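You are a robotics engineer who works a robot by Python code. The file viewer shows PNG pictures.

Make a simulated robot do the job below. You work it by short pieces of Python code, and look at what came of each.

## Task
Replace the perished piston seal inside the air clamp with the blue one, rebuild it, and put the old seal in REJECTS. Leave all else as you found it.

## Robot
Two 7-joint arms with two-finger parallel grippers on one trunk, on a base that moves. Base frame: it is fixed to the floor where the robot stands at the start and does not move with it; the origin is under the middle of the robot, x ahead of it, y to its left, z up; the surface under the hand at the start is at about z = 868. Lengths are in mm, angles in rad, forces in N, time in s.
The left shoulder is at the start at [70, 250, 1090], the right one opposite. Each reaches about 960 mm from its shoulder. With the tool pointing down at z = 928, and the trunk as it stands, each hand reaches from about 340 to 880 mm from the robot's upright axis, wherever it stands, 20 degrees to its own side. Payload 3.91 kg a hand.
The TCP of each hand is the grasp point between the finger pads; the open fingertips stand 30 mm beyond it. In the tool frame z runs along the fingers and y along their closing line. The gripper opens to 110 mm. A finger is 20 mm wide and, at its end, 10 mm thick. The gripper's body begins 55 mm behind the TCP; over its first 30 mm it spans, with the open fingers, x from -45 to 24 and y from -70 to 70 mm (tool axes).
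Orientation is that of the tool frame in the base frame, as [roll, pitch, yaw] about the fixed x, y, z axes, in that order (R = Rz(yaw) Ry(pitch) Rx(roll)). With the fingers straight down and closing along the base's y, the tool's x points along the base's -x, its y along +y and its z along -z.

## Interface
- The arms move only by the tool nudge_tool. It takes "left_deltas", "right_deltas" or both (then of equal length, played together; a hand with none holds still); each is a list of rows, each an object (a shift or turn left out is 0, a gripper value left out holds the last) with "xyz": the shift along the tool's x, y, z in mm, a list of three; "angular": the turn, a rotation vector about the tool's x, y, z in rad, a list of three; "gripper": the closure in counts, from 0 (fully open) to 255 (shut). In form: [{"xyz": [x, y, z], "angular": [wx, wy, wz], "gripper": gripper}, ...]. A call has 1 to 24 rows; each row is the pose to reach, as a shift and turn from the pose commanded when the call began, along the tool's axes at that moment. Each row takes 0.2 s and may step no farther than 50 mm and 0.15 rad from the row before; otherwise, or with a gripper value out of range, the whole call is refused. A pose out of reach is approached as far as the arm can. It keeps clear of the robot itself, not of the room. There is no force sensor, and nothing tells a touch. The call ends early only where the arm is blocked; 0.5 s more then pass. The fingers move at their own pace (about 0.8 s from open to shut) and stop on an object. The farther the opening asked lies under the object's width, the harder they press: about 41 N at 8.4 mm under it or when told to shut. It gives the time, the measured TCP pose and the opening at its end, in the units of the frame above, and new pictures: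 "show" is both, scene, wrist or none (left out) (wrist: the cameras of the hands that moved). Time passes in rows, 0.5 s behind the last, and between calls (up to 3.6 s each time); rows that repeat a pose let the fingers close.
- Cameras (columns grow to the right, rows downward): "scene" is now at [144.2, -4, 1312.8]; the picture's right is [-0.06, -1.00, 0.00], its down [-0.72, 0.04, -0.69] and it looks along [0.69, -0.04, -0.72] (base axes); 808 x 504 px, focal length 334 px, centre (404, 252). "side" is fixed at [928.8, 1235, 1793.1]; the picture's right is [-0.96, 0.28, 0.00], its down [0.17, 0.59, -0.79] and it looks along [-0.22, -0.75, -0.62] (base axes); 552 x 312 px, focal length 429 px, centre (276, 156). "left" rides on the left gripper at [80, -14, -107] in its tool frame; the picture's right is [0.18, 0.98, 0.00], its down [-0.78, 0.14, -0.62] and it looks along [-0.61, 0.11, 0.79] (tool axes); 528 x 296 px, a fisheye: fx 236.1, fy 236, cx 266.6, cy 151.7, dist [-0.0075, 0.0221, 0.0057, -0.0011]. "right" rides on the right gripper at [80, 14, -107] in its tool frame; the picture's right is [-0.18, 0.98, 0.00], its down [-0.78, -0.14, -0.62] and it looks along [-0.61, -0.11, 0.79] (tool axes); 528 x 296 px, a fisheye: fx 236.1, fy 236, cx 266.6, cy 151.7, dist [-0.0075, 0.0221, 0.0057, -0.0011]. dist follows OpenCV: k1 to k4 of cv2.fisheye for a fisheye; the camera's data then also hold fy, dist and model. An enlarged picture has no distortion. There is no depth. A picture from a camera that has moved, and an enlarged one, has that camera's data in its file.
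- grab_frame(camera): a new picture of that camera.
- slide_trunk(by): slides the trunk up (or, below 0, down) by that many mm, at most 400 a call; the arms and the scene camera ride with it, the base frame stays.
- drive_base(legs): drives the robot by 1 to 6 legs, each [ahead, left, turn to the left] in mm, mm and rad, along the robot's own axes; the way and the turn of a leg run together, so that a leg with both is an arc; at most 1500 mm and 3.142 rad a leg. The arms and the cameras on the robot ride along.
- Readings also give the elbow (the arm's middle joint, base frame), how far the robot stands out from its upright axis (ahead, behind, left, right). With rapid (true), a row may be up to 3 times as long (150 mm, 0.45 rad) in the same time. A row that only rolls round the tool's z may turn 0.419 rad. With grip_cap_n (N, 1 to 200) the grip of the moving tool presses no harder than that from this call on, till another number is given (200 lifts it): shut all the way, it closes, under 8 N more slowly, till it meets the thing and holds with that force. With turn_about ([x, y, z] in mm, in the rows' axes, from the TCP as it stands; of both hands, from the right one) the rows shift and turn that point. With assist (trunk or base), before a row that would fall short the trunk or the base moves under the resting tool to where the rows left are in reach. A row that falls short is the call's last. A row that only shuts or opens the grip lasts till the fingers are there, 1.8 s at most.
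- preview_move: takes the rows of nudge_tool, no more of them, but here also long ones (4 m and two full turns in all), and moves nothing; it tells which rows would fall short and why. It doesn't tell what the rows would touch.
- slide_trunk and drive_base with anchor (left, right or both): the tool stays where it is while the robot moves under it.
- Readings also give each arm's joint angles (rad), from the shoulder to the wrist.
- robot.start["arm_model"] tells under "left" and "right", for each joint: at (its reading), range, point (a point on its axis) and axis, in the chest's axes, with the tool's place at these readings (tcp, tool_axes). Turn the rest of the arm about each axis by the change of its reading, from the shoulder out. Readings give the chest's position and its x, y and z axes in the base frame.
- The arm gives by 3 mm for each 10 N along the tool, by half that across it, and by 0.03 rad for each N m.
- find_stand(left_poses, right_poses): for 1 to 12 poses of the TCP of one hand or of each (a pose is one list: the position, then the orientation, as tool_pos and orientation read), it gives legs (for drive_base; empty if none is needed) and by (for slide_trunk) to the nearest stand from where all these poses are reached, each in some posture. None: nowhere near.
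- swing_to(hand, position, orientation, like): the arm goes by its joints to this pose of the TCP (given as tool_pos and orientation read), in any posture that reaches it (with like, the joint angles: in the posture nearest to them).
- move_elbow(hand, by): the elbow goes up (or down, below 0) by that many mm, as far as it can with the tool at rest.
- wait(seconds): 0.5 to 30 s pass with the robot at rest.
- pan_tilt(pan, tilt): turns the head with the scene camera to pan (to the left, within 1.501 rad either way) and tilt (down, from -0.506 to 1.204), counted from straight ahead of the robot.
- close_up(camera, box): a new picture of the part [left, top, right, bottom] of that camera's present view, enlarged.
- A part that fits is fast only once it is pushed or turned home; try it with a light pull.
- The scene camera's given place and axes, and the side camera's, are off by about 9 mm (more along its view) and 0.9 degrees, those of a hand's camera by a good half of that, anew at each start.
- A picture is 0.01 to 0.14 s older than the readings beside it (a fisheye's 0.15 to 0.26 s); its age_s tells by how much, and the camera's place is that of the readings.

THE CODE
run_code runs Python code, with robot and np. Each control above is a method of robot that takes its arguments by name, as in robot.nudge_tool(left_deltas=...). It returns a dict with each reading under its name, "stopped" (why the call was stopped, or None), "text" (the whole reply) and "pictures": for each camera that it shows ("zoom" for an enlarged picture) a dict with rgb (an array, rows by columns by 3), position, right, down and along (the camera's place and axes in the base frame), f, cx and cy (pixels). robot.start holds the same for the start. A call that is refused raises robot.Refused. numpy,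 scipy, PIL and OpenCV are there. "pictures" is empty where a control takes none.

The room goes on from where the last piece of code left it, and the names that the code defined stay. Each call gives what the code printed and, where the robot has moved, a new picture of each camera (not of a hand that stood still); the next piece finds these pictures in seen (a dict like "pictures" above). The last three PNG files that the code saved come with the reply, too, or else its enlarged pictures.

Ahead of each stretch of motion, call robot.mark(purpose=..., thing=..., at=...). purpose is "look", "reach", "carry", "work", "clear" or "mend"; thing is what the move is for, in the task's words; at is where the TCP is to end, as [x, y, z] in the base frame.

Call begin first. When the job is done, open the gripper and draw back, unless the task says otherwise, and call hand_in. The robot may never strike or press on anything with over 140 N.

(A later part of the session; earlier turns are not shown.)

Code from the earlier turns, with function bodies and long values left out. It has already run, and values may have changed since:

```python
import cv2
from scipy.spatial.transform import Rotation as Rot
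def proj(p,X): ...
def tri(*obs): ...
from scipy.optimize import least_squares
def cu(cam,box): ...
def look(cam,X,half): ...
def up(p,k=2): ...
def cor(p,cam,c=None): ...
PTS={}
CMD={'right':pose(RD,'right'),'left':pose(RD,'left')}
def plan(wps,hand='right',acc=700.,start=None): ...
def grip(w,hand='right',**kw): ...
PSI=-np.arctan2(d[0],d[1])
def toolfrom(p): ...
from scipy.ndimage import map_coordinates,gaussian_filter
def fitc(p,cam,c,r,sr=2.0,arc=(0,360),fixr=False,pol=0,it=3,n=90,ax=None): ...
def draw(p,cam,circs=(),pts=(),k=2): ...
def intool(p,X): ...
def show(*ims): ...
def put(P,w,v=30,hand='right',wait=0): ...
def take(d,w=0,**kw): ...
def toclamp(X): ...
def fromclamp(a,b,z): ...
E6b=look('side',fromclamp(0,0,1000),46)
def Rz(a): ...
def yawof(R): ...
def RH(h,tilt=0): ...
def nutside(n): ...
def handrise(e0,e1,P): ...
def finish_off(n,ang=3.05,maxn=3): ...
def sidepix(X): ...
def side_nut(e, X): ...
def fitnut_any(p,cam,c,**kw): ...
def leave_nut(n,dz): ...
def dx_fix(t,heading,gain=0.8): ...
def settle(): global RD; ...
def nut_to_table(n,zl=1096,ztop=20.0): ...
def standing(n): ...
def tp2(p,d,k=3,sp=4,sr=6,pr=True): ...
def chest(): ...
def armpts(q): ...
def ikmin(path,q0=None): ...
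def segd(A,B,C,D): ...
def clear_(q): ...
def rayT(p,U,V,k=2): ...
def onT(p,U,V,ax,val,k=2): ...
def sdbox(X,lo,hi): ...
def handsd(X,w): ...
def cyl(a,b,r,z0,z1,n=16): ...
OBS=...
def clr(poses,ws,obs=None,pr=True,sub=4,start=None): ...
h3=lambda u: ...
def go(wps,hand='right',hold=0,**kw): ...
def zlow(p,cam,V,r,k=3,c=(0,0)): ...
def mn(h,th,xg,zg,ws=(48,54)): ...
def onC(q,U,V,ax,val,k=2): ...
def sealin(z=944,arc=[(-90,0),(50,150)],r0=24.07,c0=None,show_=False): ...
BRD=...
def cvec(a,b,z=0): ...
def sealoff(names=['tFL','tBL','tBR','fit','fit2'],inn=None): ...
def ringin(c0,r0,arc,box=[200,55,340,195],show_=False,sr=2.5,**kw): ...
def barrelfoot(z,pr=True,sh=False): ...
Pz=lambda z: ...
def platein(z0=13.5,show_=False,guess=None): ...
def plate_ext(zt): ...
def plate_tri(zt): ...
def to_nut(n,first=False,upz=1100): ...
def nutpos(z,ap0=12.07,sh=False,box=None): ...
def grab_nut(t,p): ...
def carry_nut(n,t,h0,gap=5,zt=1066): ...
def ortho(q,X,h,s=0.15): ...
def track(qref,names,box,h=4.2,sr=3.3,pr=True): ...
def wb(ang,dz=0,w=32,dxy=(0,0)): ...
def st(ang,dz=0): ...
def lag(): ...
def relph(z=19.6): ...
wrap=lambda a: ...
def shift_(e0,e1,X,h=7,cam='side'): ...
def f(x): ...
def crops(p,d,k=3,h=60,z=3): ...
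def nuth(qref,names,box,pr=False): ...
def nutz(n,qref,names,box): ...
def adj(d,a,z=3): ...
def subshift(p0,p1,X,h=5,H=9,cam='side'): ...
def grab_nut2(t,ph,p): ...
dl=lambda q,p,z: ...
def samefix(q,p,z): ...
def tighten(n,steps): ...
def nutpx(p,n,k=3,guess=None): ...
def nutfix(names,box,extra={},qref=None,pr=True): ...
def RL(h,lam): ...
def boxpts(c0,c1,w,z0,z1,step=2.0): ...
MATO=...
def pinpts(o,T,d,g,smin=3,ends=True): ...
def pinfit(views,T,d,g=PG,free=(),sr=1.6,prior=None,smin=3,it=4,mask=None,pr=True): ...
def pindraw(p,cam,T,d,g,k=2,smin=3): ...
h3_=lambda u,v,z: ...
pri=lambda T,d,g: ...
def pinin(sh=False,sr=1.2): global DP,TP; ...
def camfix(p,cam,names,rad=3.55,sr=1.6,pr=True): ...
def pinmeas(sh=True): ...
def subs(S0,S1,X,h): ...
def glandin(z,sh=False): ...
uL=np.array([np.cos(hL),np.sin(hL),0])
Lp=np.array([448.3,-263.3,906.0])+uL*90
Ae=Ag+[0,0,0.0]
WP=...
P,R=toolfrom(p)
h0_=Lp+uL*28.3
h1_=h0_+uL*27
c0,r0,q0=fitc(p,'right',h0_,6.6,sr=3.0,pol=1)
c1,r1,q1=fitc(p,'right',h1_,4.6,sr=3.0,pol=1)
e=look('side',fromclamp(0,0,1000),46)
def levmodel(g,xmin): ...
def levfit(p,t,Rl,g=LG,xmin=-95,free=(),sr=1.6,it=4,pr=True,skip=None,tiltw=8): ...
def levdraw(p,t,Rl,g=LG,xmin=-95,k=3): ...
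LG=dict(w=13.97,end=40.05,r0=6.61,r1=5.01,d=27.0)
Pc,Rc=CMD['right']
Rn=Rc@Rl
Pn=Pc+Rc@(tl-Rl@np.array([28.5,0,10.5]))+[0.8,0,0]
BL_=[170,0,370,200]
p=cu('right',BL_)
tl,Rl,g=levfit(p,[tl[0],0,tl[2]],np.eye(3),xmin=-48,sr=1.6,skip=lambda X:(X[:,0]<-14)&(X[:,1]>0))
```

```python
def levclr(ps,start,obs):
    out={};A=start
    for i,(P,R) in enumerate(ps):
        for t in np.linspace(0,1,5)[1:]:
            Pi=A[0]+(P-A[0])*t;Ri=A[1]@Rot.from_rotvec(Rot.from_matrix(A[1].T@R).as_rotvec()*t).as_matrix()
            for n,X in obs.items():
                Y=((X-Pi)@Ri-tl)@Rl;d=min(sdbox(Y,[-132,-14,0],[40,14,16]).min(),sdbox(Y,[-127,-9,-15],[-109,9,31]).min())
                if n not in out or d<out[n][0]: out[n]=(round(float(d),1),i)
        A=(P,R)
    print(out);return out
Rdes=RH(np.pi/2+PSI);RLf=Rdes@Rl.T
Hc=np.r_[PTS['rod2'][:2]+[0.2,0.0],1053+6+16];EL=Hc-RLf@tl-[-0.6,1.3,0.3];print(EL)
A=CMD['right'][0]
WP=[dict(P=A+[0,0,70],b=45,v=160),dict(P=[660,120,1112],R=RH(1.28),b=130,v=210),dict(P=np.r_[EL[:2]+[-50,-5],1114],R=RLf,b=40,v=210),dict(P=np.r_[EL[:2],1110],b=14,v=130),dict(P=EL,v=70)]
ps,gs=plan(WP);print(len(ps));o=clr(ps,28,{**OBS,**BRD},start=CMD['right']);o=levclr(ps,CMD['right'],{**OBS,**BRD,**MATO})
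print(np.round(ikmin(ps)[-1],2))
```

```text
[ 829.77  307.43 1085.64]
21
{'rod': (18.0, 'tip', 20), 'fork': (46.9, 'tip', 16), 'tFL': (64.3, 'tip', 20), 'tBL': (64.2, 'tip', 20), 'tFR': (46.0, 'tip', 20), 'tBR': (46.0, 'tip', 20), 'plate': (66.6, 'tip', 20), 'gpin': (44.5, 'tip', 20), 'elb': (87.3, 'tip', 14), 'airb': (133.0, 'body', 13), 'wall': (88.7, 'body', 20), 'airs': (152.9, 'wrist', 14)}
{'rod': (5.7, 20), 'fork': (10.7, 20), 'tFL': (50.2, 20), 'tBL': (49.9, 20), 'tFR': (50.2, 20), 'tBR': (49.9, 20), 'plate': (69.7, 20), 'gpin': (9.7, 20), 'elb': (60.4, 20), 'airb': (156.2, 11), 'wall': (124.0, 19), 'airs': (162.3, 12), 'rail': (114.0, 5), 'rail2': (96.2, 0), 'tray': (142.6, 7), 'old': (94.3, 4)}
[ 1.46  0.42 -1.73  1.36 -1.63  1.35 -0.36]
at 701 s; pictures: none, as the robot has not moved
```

```python
robot.mark(purpose='carry',thing='red lever',at=[float(x) for x in EL-[0,0,34]])
go(WP);settle()
def levmeas(sh=True):
    global tl,Rl
    p=cu('right',BL_);tl,Rl,g=levfit(p,tl,Rl,xmin=-48,sr=1.0,skip=lambda X:(X[:,0]<-14)&(X[:,1]>0))
    q,P,R,pp=nutfix(['nFL2','nBL2','nBR2','nFR2'],[140,0,380,240])
    Hh=P+R@tl;Rw=R@Rl
    print('   hole0 top',toclamp(Hh).round(2),'hole1',toclamp(Hh+Rw@[27,0,0]).round(2),'at fork',toclamp(Hh+Rw@[-97,0,0]).round(2),'roll',round(Rw[2,1]*1000,1))
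    return q,P,R,pp,Hh,Rw
q,P,R,pp,Hh,Rw=levmeas()
show(draw(q,'right',[(PTS['rod2'],6),(np.r_[PTS['gph'][:2],1048],4)],[PTS[n] for n in ['nFL2','nBL2','nBR2','nFR2']],k=3))
s=look('scene',fromclamp(0,-40,1040),50);sq=camfix(s,'scene',['nFL2','nFR2'],pr=True);e=look('side',fromclamp(0,-40,1040),46)
cn=[Hh+Rw@[x,y,z] for x in(40,-132) for y in(-14,14) for z in(0,16)]
show(draw(sq,'scene',[],cn,k=2));show(draw(e,'side',[],cn,k=3))
```

```text
t 706.1 rows 21 meas [ 830.8  311.4 1085.1] m-c [ 1.   4.  -0.5] rot mrad [-2. -4.  2.] w 27.4 q [ 1.49  0.43 -1.77  1.39 -1.6   1.32 -0.34] 
   lever hole in tool [29.3  -0.27 11.08] rot mrad [-0.7  7.  -4.1] inl 0.87 {}
true [ 830.39  310.74 1086.67] [   0.37  -27.27 1086.67] true-cmd [0.61 3.3  1.03] rot [-3.5 -3.2  6.9] rms 0.54
{'nFL2': [-0.2, -0.3], 'nBL2': [-0.3, -0.3], 'nBR2': [-0.6, 0.4], 'nFR2': [1.2, 0.4]}
   hole0 top [   0.07    2.09 1075.74] hole1 [  -0.12   29.08 1076.07] at fork [   0.74  -94.9  1074.55] roll 4.6
    nFL2 [0.02 0.04 0.  ] 3.21 0.9
    nFR2 [0.   0.06 0.  ] 3.21 0.92
   rms px 0.02 [ 0.09  0.19 -0.32 -0.26  0.1  -2.25]
at 707 s; pictures: scene, right, side, v253.png, v254.png, v255.png
```

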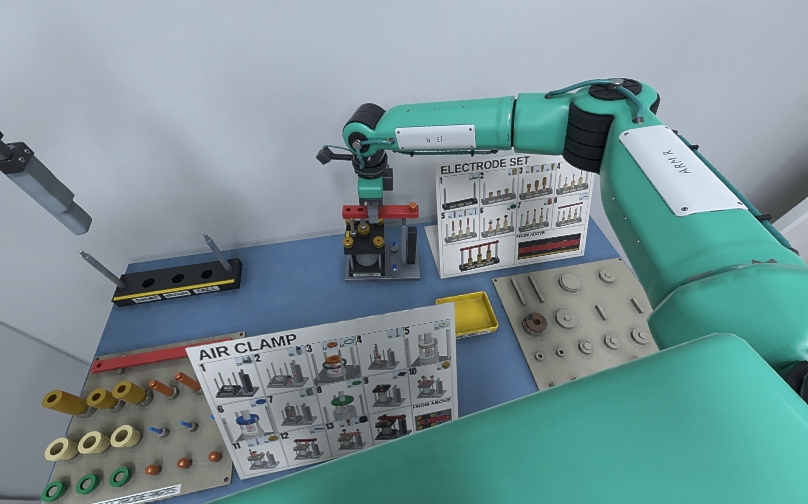

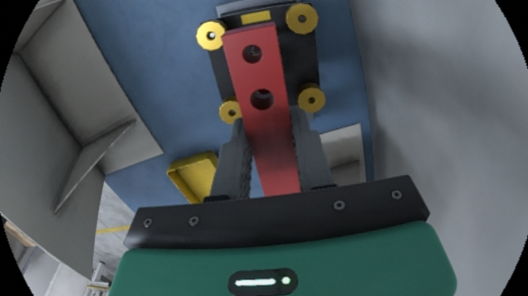

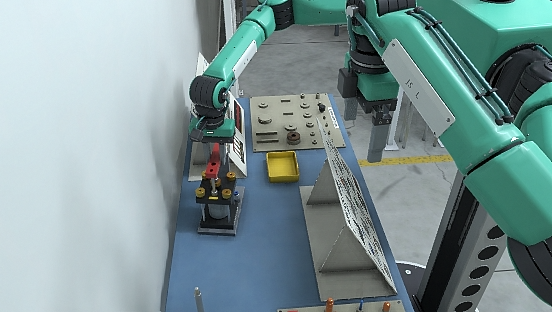

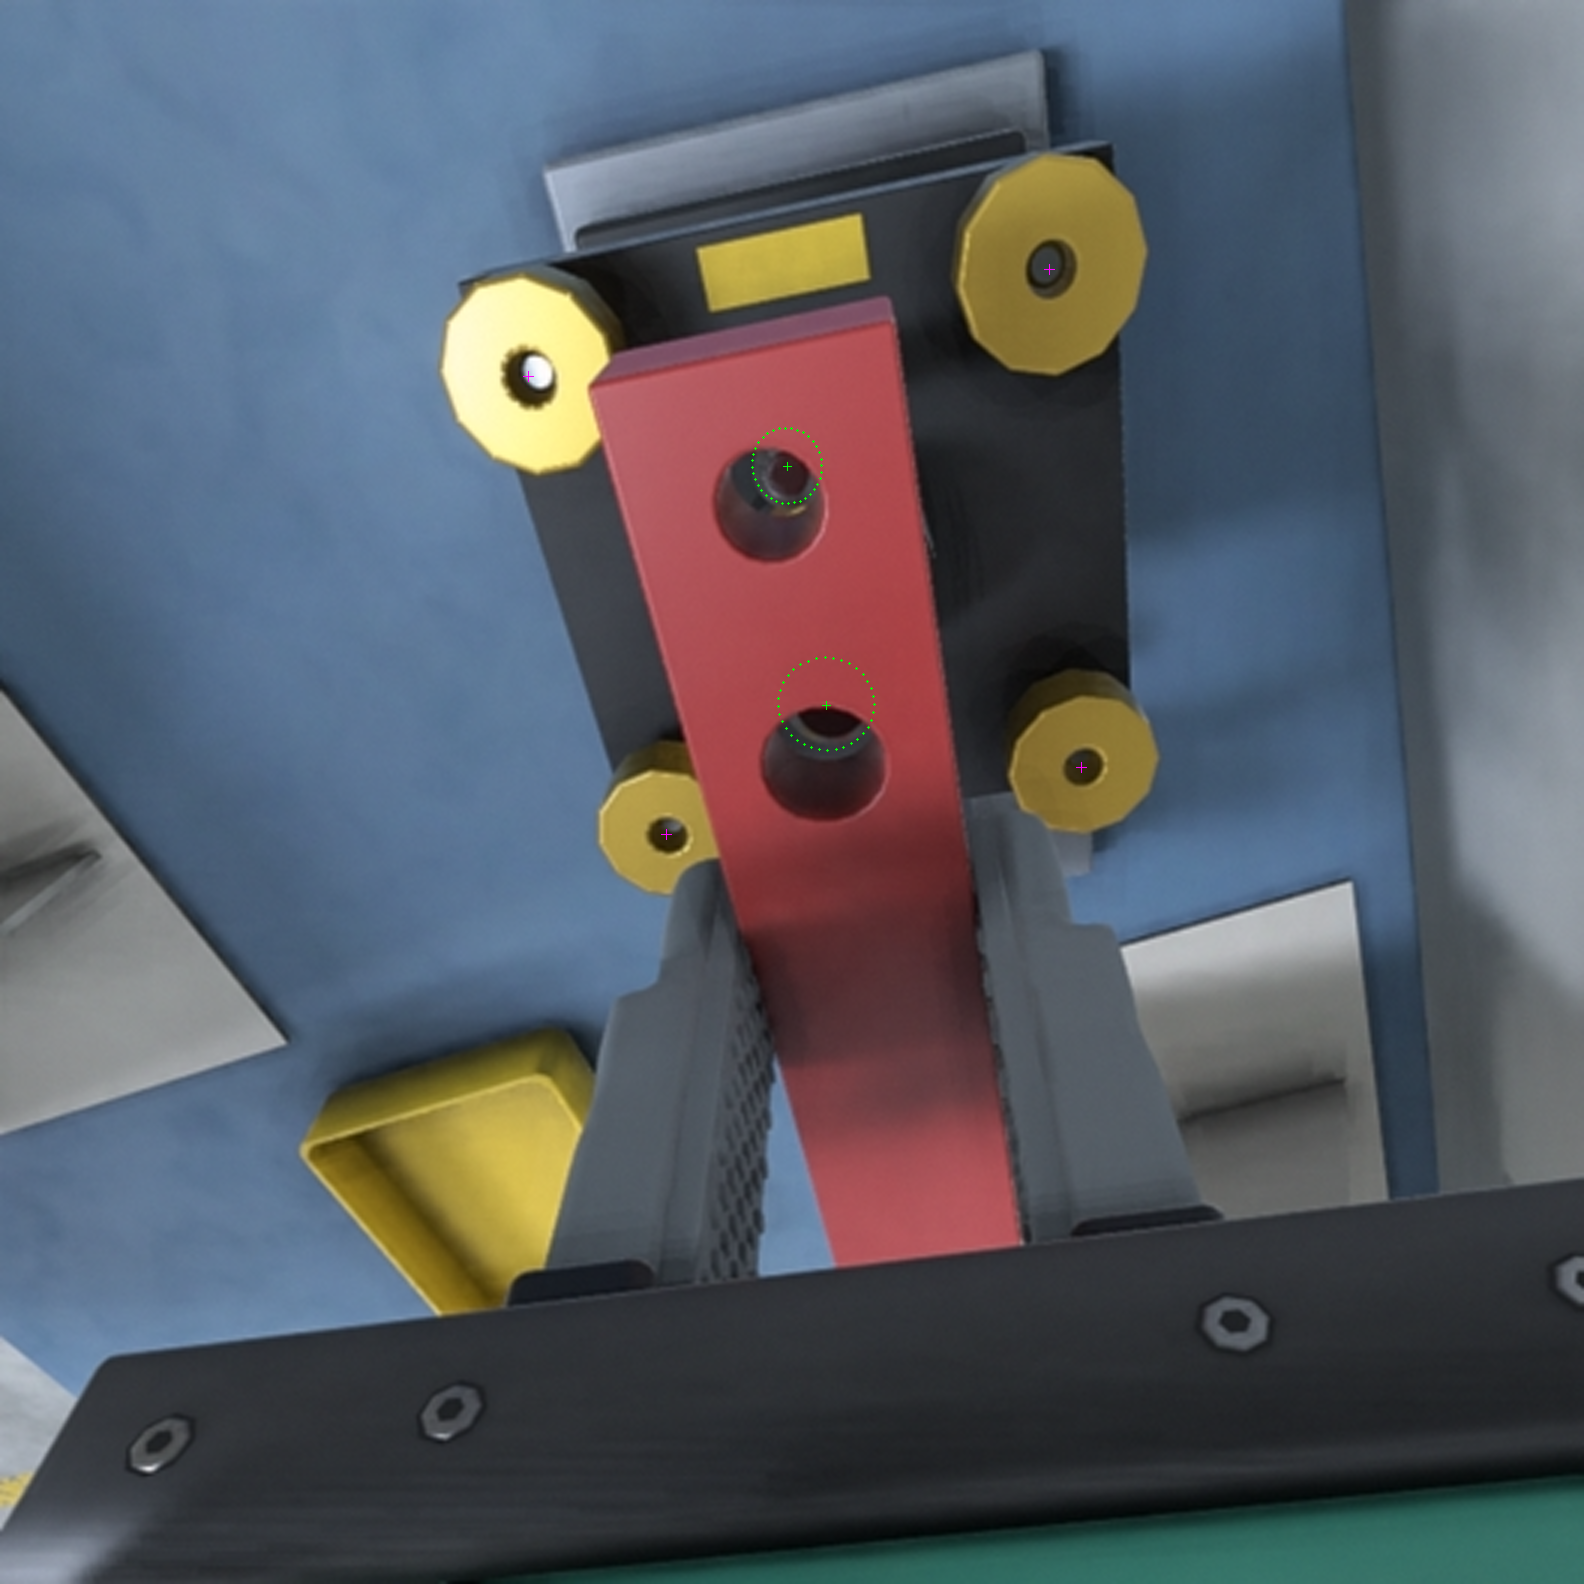

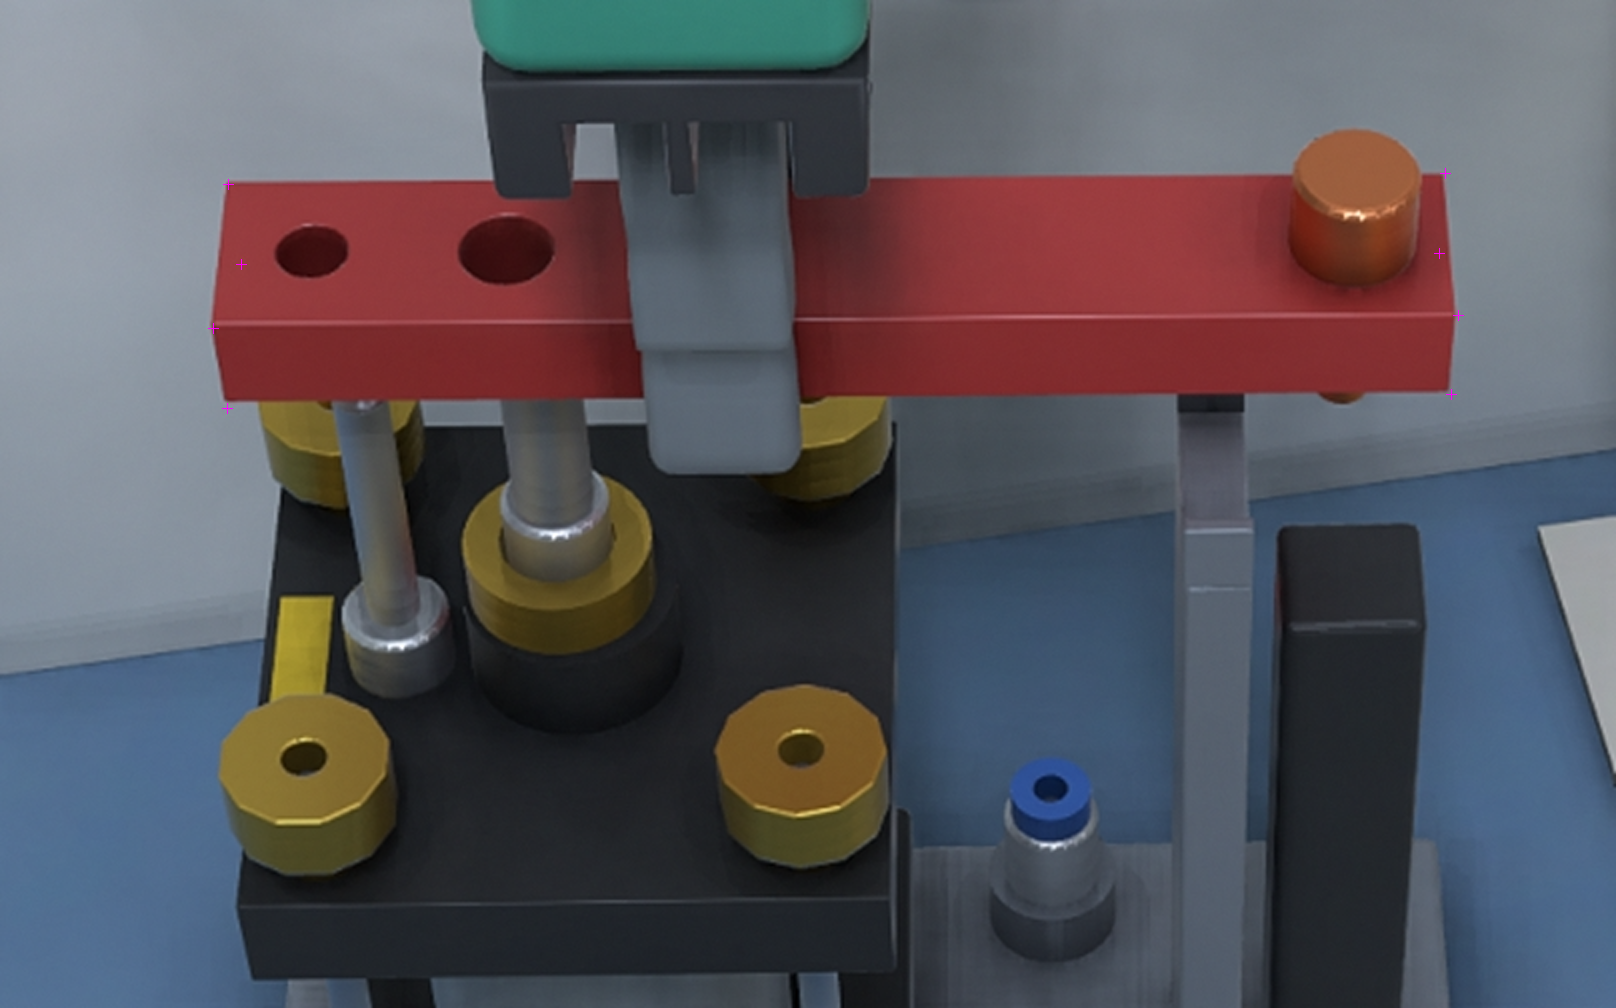

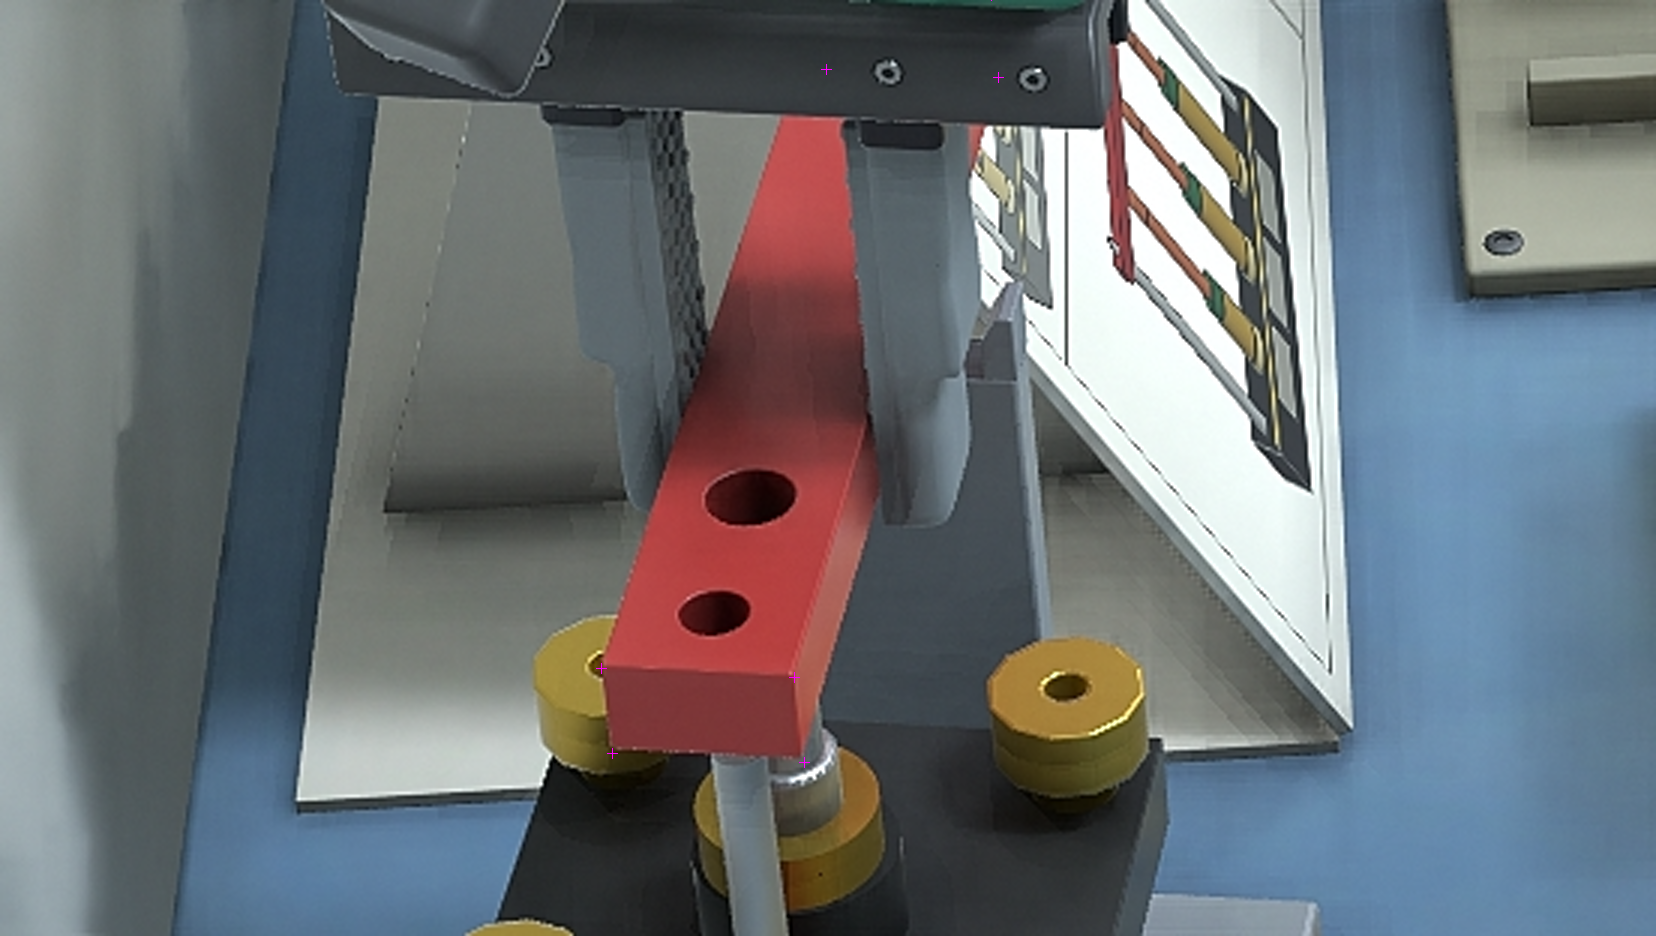

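```python
def cyloff(p,cam,xy,r,z0,z1,sr=1.3):
    Q=cor(p,cam);o=np.array(Q['position']);im=gaussian_filter(p['rgb'].astype(float),(0.7,0.7,0));v=np.r_[np.array(xy)-o[:2],0];v/=np.linalg.norm(v);n=np.array([-v[1],v[0],0]);res=[]
    for sg in(1,-1):
        t=np.arange(-sr,sr,0.02);zs=np.linspace(z0,z1,25);X=np.array([[np.r_[xy,z]+n*(sg*r+tt) for tt in t] for z in zs]);uv=proj(Q,X.reshape(-1,3)).reshape(len(zs),len(t),2)
        val=np.stack([map_coordinates(im[...,j],[uv[...,1],uv[...,0]],order=1) for j in range(3)],-1);g=np.linalg.norm(np.gradient(val,axis=1),axis=-1).mean(0)
        res.append(t[gaussian_filter(g,4).argmax()])
    return n[:2],(res[0]+res[1])/2,r+(res[0]-res[1])/2
ex=look('side',fromclamp(0,0,1010),46);eq=camfix(ex,'side',['nFL2','nFR2','nBL2'],pr=True)
for nm,xy,r,zs1,zs2 in (('rod',PTS['rod2'][:2],6,(1034,1042),None),('pin',PTS['gph'][:2],4,(1020,1042),(1012,1030))):
    n,off,rr=cyloff(sq,'scene',xy,r,*zs1);print(nm,'scene',(toclamp(np.r_[xy+n*off,0])).round(2),round(rr,2))
    if zs2: n,off,rr=cyloff(eq,'side',xy,r,*zs2);print(nm,'side',(toclamp(np.r_[xy+n*off,0])).round(2),round(rr,2))
# lever holes as the scene camera sees them
for x,r in((0,6.6),(27,5.0)):
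    c,r_,qq=fitc(sq,'scene',Hh+Rw@[x,0,0],r,sr=1.2,pol=1);print('hole',toclamp(c).round(2),round(r_,2),round(qq,2))
    c,r_,qq=fitc(samefix(eq,ex,e),'side',Hh+Rw@[x,0,0],r,sr=1.2,pol=1);print('  side',toclamp(c).round(2),round(r_,2),round(qq,2))
z=samefix(q,pp,cu('right',[232,36,292,116]))
show(draw(z,'right',[(PTS['rod2'],4.5),(np.r_[PTS['gph'][:2],1049.1],2.0),(np.r_[PTS['gph'][:2],1047.3],4.0)],k=2))
```

```text
nFL2 [0.   0.02 0.  ] 3.12 0.69
    nFR2 [-0.03  0.05  0.  ] 3.18 0.67
    nBL2 [0.06 0.05 0.  ] 3.18 0.7
   rms px 0.05 [ 0.36  0.4   2.05  0.47 -0.63 -1.68]
rod scene [-0.47  0.09  0.  ] 5.98
pin scene [ 0.05 26.13  0.  ] 4.05
pin side [-0.25 26.36  0.  ] 4.01
hole [   0.49    2.51 1075.74] 6.64 0.93
  side [   0.15    1.81 1075.74] 6.53 0.69
hole [   0.36   29.49 1076.07] 5.01 0.98
  side [   0.04   28.73 1076.07] 5.02 0.78
at 707 s; pictures: v256.png
```

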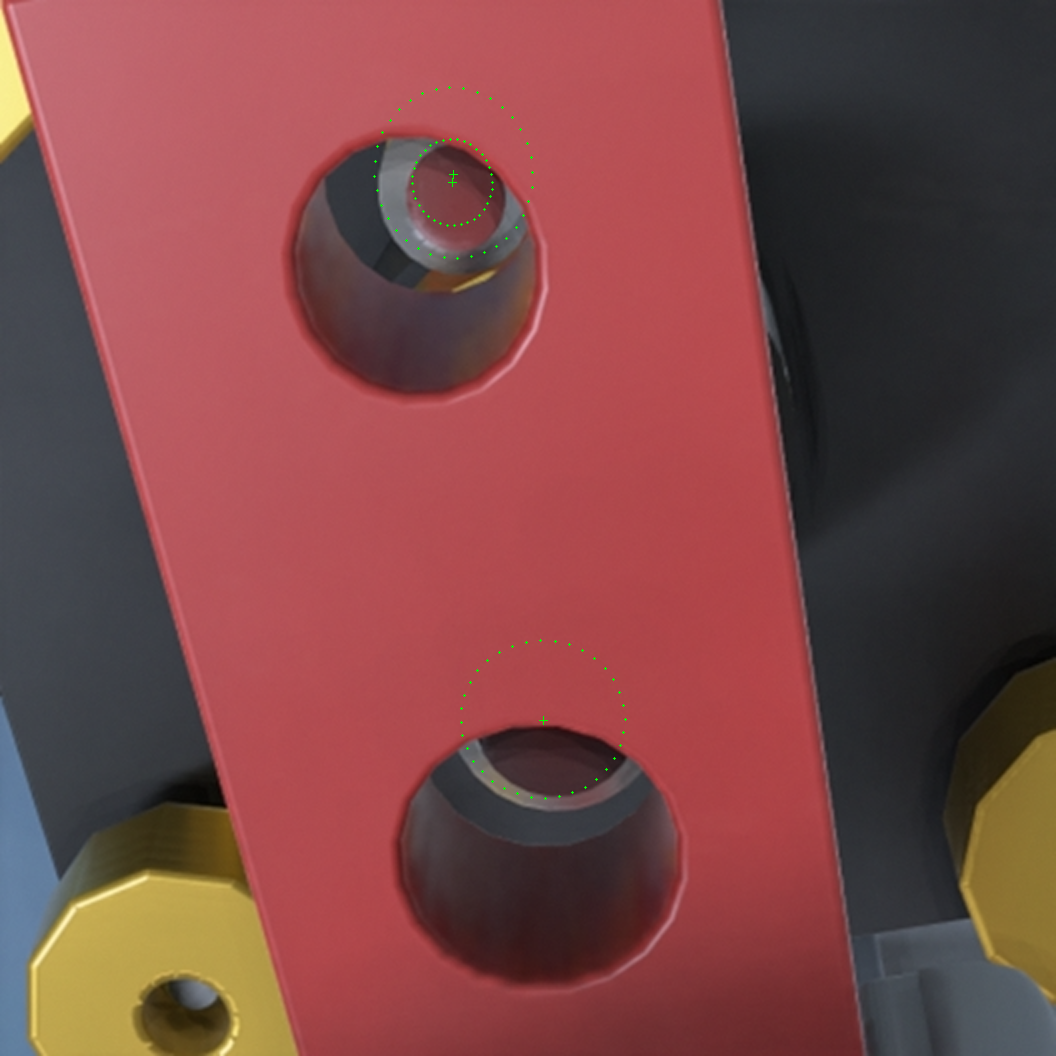

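```python
Hnow=Hh+cvec(0.03,0.36,0.5);Htar=fromclamp(0.1,-0.2,Hnow[2]-5.6)
Rcorr=Rdes@Rw.T;print((Rot.from_matrix(Rcorr).as_rotvec()*1000).round(1))
Pn=Htar+Rcorr@(P-Hnow);print(Pn-P)
go([dict(P=CMD['right'][0]+Pn-P,R=Rcorr@CMD['right'][1],v=22)]);settle()
def lev3(sh=True):
    q,P,R,pp,Hh,Rw=levmeas()
    s=look('scene',fromclamp(0,-40,1040),50);sq=camfix(s,'scene',['nFL2','nFR2'],pr=False)
    ex=look('side',fromclamp(0,0,1030),46);eq=camfix(ex,'side',['nFL2','nFR2','nBL2'],pr=False)
    out=[]
    for x,r in((0,6.6),(27,5.0)):
        c1,_,q1=fitc(sq,'scene',Hh+Rw@[x,0,0],r,sr=1.2,pol=1);c2,_,q2=fitc(eq,'side',Hh+Rw@[x,0,0],r,sr=1.2,pol=1)
        X,er=tri((cor(sq,'scene'),*proj(cor(sq,'scene'),c1)[0]),(cor(eq,'side'),*proj(cor(eq,'side'),c2)[0]));out.append(X);print('   tri hole',toclamp(X).round(2),np.round(er,2),round(q1,2),round(q2,2))
    cn=[Hh+Rw@[x,y,z] for x in(40,-132) for y in(-14,14) for z in(0,15.3)]
    if sh: show(draw(sq,'scene',[],cn,k=2))
    return q,P,R,pp,Hh,Rw,out
q,P,R,pp,Hh,Rw,hs=lev3()
z=samefix(q,pp,cu('right',[232,36,292,116]))
show(draw(z,'right',[(Hh+Rw@[0,0,15.3],6.6),(Hh+Rw@[27,0,15.3],5.0)],k=2))
```

```text
[-9.9  8.6 -6.9]
[-1.05 -2.29 -5.24]
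t 708.1 rows 3 meas [ 830.2  305.2 1079.9] m-c [ 1.5  0.1 -0.5] rot mrad [-2. -0.  2.] w 27.4 q [ 1.49  0.43 -1.78  1.38 -1.6   1.32 -0.34] 
   lever hole in tool [29.32 -0.27 11.09] rot mrad [-0.9 10.8 -3.1] inl 0.88 {}
true [ 829.53  305.95 1081.72] [   1.29  -32.04 1081.72] true-cmd [0.81 0.81 1.32] rot [-2.1  0.8  2.6] rms 0.13
{'nFL2': [0.1, 0.0], 'nBL2': [-0.1, -0.2], 'nBR2': [-0.0, 0.2]}
   hole0 top [   1.22   -2.8  1070.42] hole1 [   1.37   24.2  1070.51] at fork [   0.7   -99.8  1070.07] roll -3.9
   tri hole [   1.09   -2.44 1070.91] [0. 0.] 0.92 0.73
   tri hole [   1.22   24.51 1070.9 ] [0.02 0.02] 0.89 0.69
at 709 s; pictures: scene, right, side, v257.png, v258.png
```

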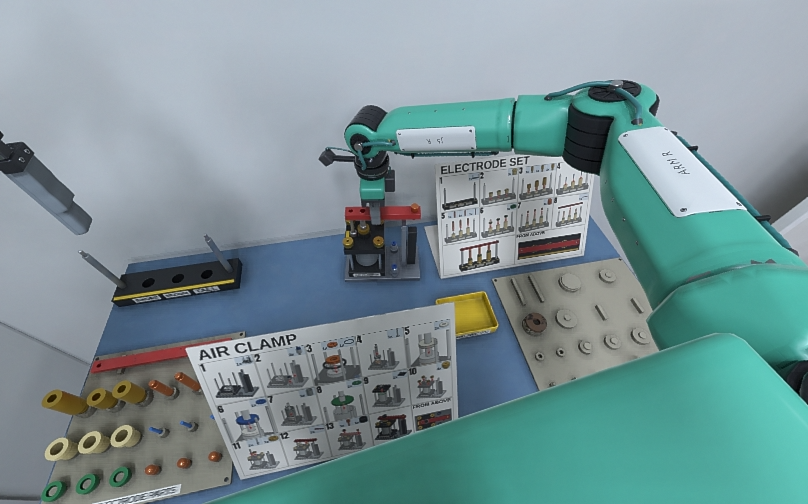

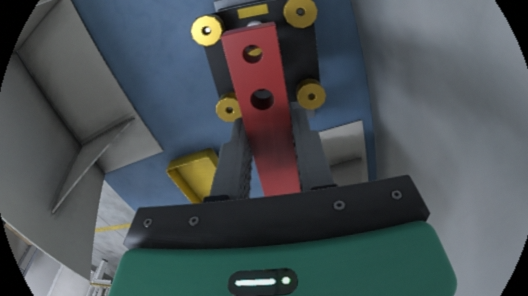

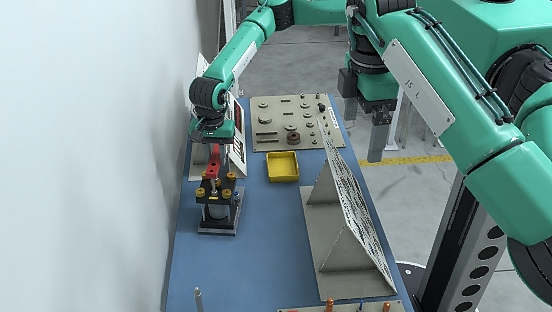

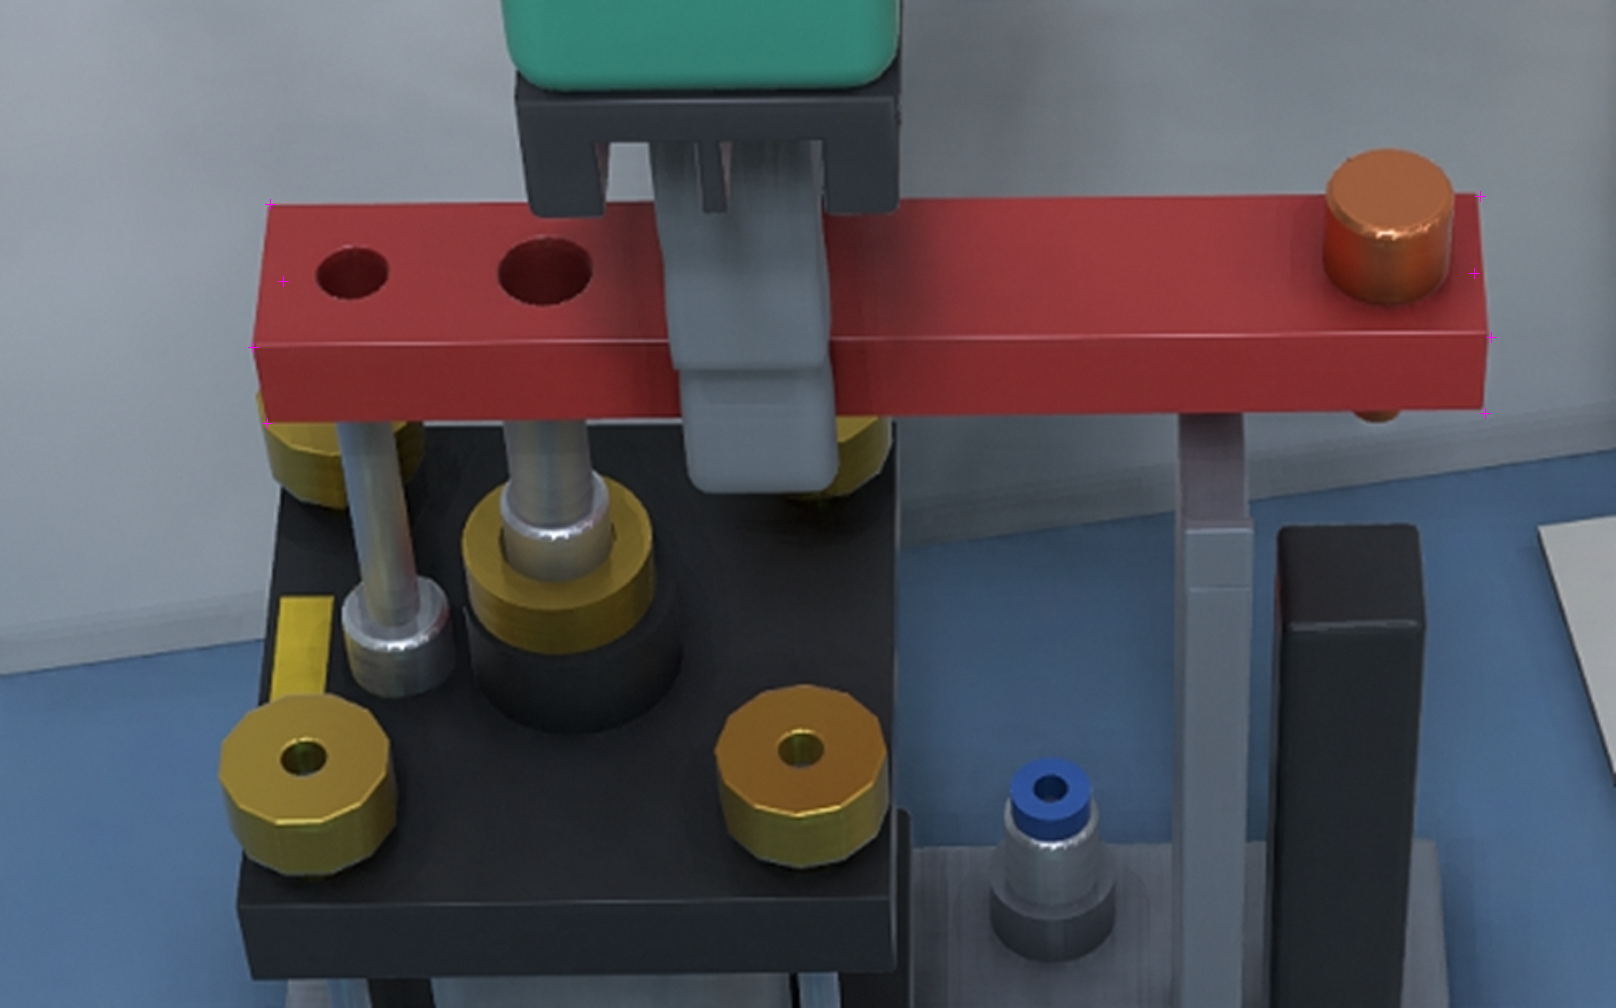

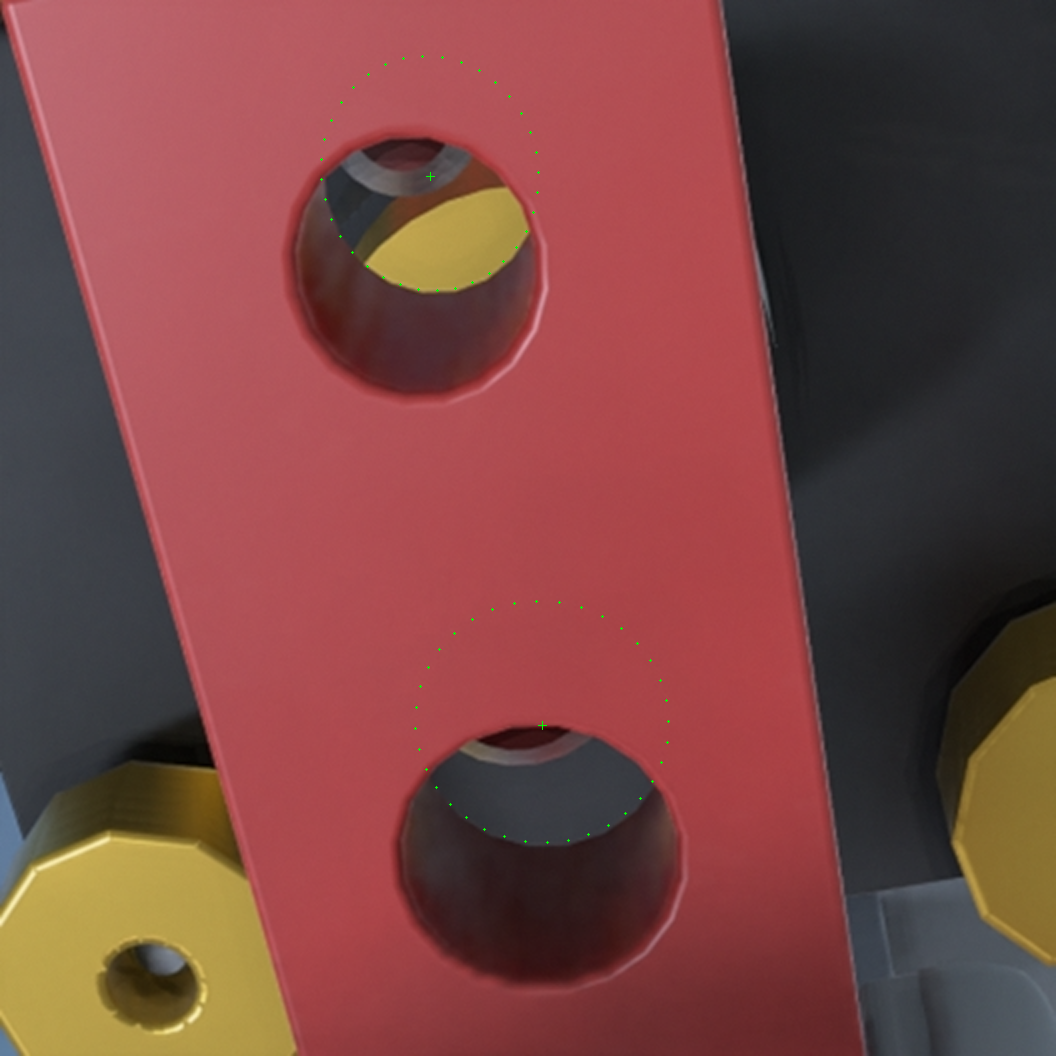

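```python
Hnow=hs[0];Htar=fromclamp(0.1,-0.2,Hnow[2]-0.7);Rcorr=Rz(0.004)
Pn=Htar+Rcorr@(P-Hnow);print(Pn-P)
go([dict(P=CMD['right'][0]+(Pn-P)*0.95,R=Rcorr@CMD['right'][1],v=12)]);settle()
q,P,R,pp,Hh,Rw,hs=lev3(False)
z=samefix(q,pp,cu('right',[232,36,292,116]))
show(draw(z,'right',[(Hh+Rw@[0,0,15.3],6.6),(Hh+Rw@[27,0,15.3],5.0)],k=2))
```

```text
[-0.01  2.4  -0.7 ]
t 709.4 rows 2 meas [ 827.9  309.1 1079.8] m-c [-0.8  1.7  0.1] rot mrad [-2. -0. -2.] w 27.4 q [ 1.49  0.43 -1.78  1.38 -1.6   1.32 -0.34] 
   lever hole in tool [29.32 -0.26 11.09] rot mrad [-1.1 10.5 -3.1] inl 0.87 {}
true [ 828.69  308.09 1081.3 ] [  -0.26  -30.35 1081.3 ] true-cmd [-0.03  0.67  1.57] rot [-2.8 -0.4  2.3] rms 0.55
{'nFL2': [-0.2, -0.5], 'nBL2': [-0.2, -0.1], 'nBR2': [-0.6, 0.4], 'nFR2': [1.2, 0.4]}
   hole0 top [  -0.43   -1.12 1070.  ] hole1 [  -0.38   25.88 1070.08] at fork [  -0.59  -98.12 1069.69] roll -2.3
   tri hole [  -0.61   -0.61 1069.98] [0.11 0.11] 0.93 0.73
   tri hole [  -0.47   26.35 1069.94] [0.12 0.12] 0.89 0.73
at 710 s; pictures: scene, side, v259.png
```

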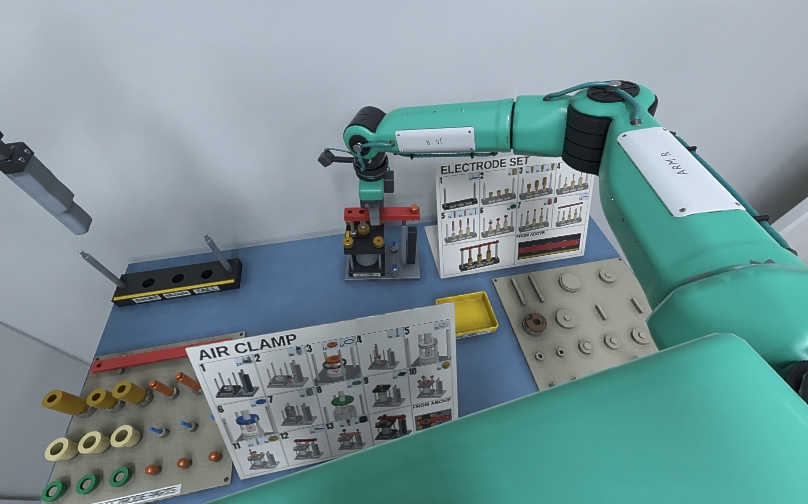

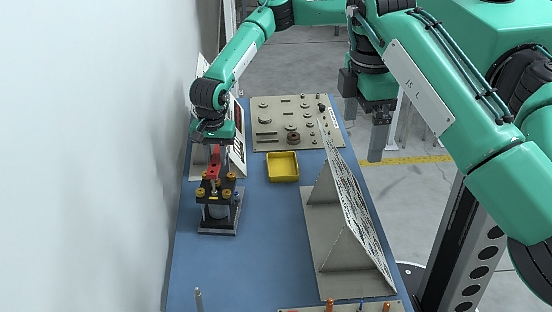

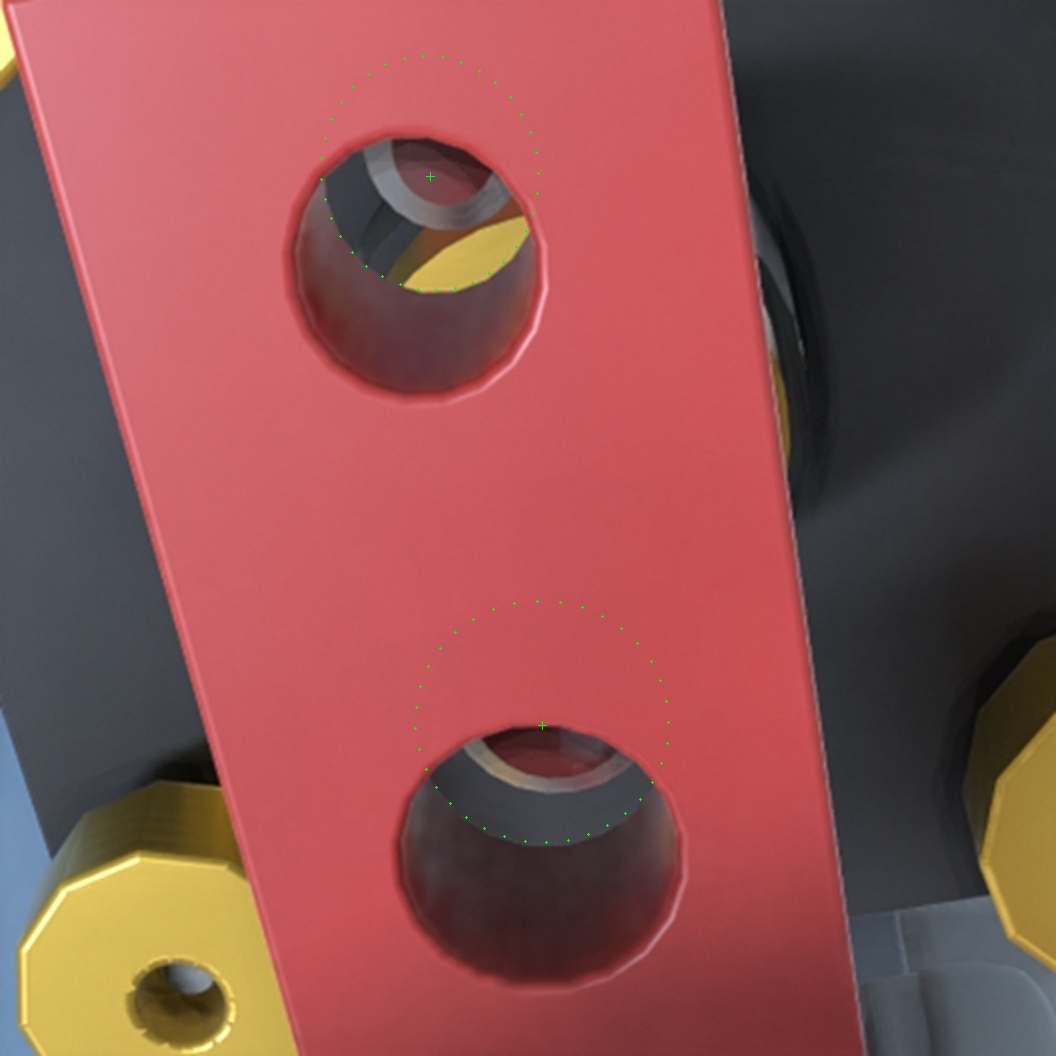

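```python
A=CMD['right'][0];dxy=cvec(0.4,0.35,0)
go([dict(P=A+dxy+[0,0,-1.0],v=8,b=0.4),dict(P=A+dxy+[0,0,-4],v=12,b=1),dict(P=A+dxy+[0,0,-14.5],v=22)]);settle()
q,P,R,pp,Hh,Rw,hs=lev3(True)
show(up(cu('right',[215,25,315,125]),2))
```

```text
t 711.5 rows 6 meas [ 827.7  308.7 1064.5] m-c [-1.5  1.1 -0.7] rot mrad [-1. -1. -5.] w 27.4 q [ 1.47  0.42 -1.8   1.37 -1.61  1.29 -0.34] 
   lever hole in tool [29.35 -0.24 10.9 ] rot mrad [-1.4  9.  -3.8] inl 0.86 {}
true [ 828.52  307.97 1066.  ] [  -0.38  -30.52 1066.  ] true-cmd [-0.7   0.37  0.76] rot [-2.8  0.7 -0.9] rms 0.15
{'nFL2': [0.1, 0.0], 'nBL2': [-0.0, -0.2], 'nBR2': [-0.2, 0.2]}
   hole0 top [  -0.43   -1.26 1054.88] hole1 [  -0.32   25.74 1054.91] at fork [  -0.84  -98.26 1054.76] roll -3.0
   tri hole [  -0.51   -1.11 1055.08] [0.03 0.03] 0.89 0.7
   tri hole [  -0.37   25.81 1055.08] [0. 0.] 0.89 0.67
at 712 s; pictures: scene, right, side, v260.png, v261.png
```

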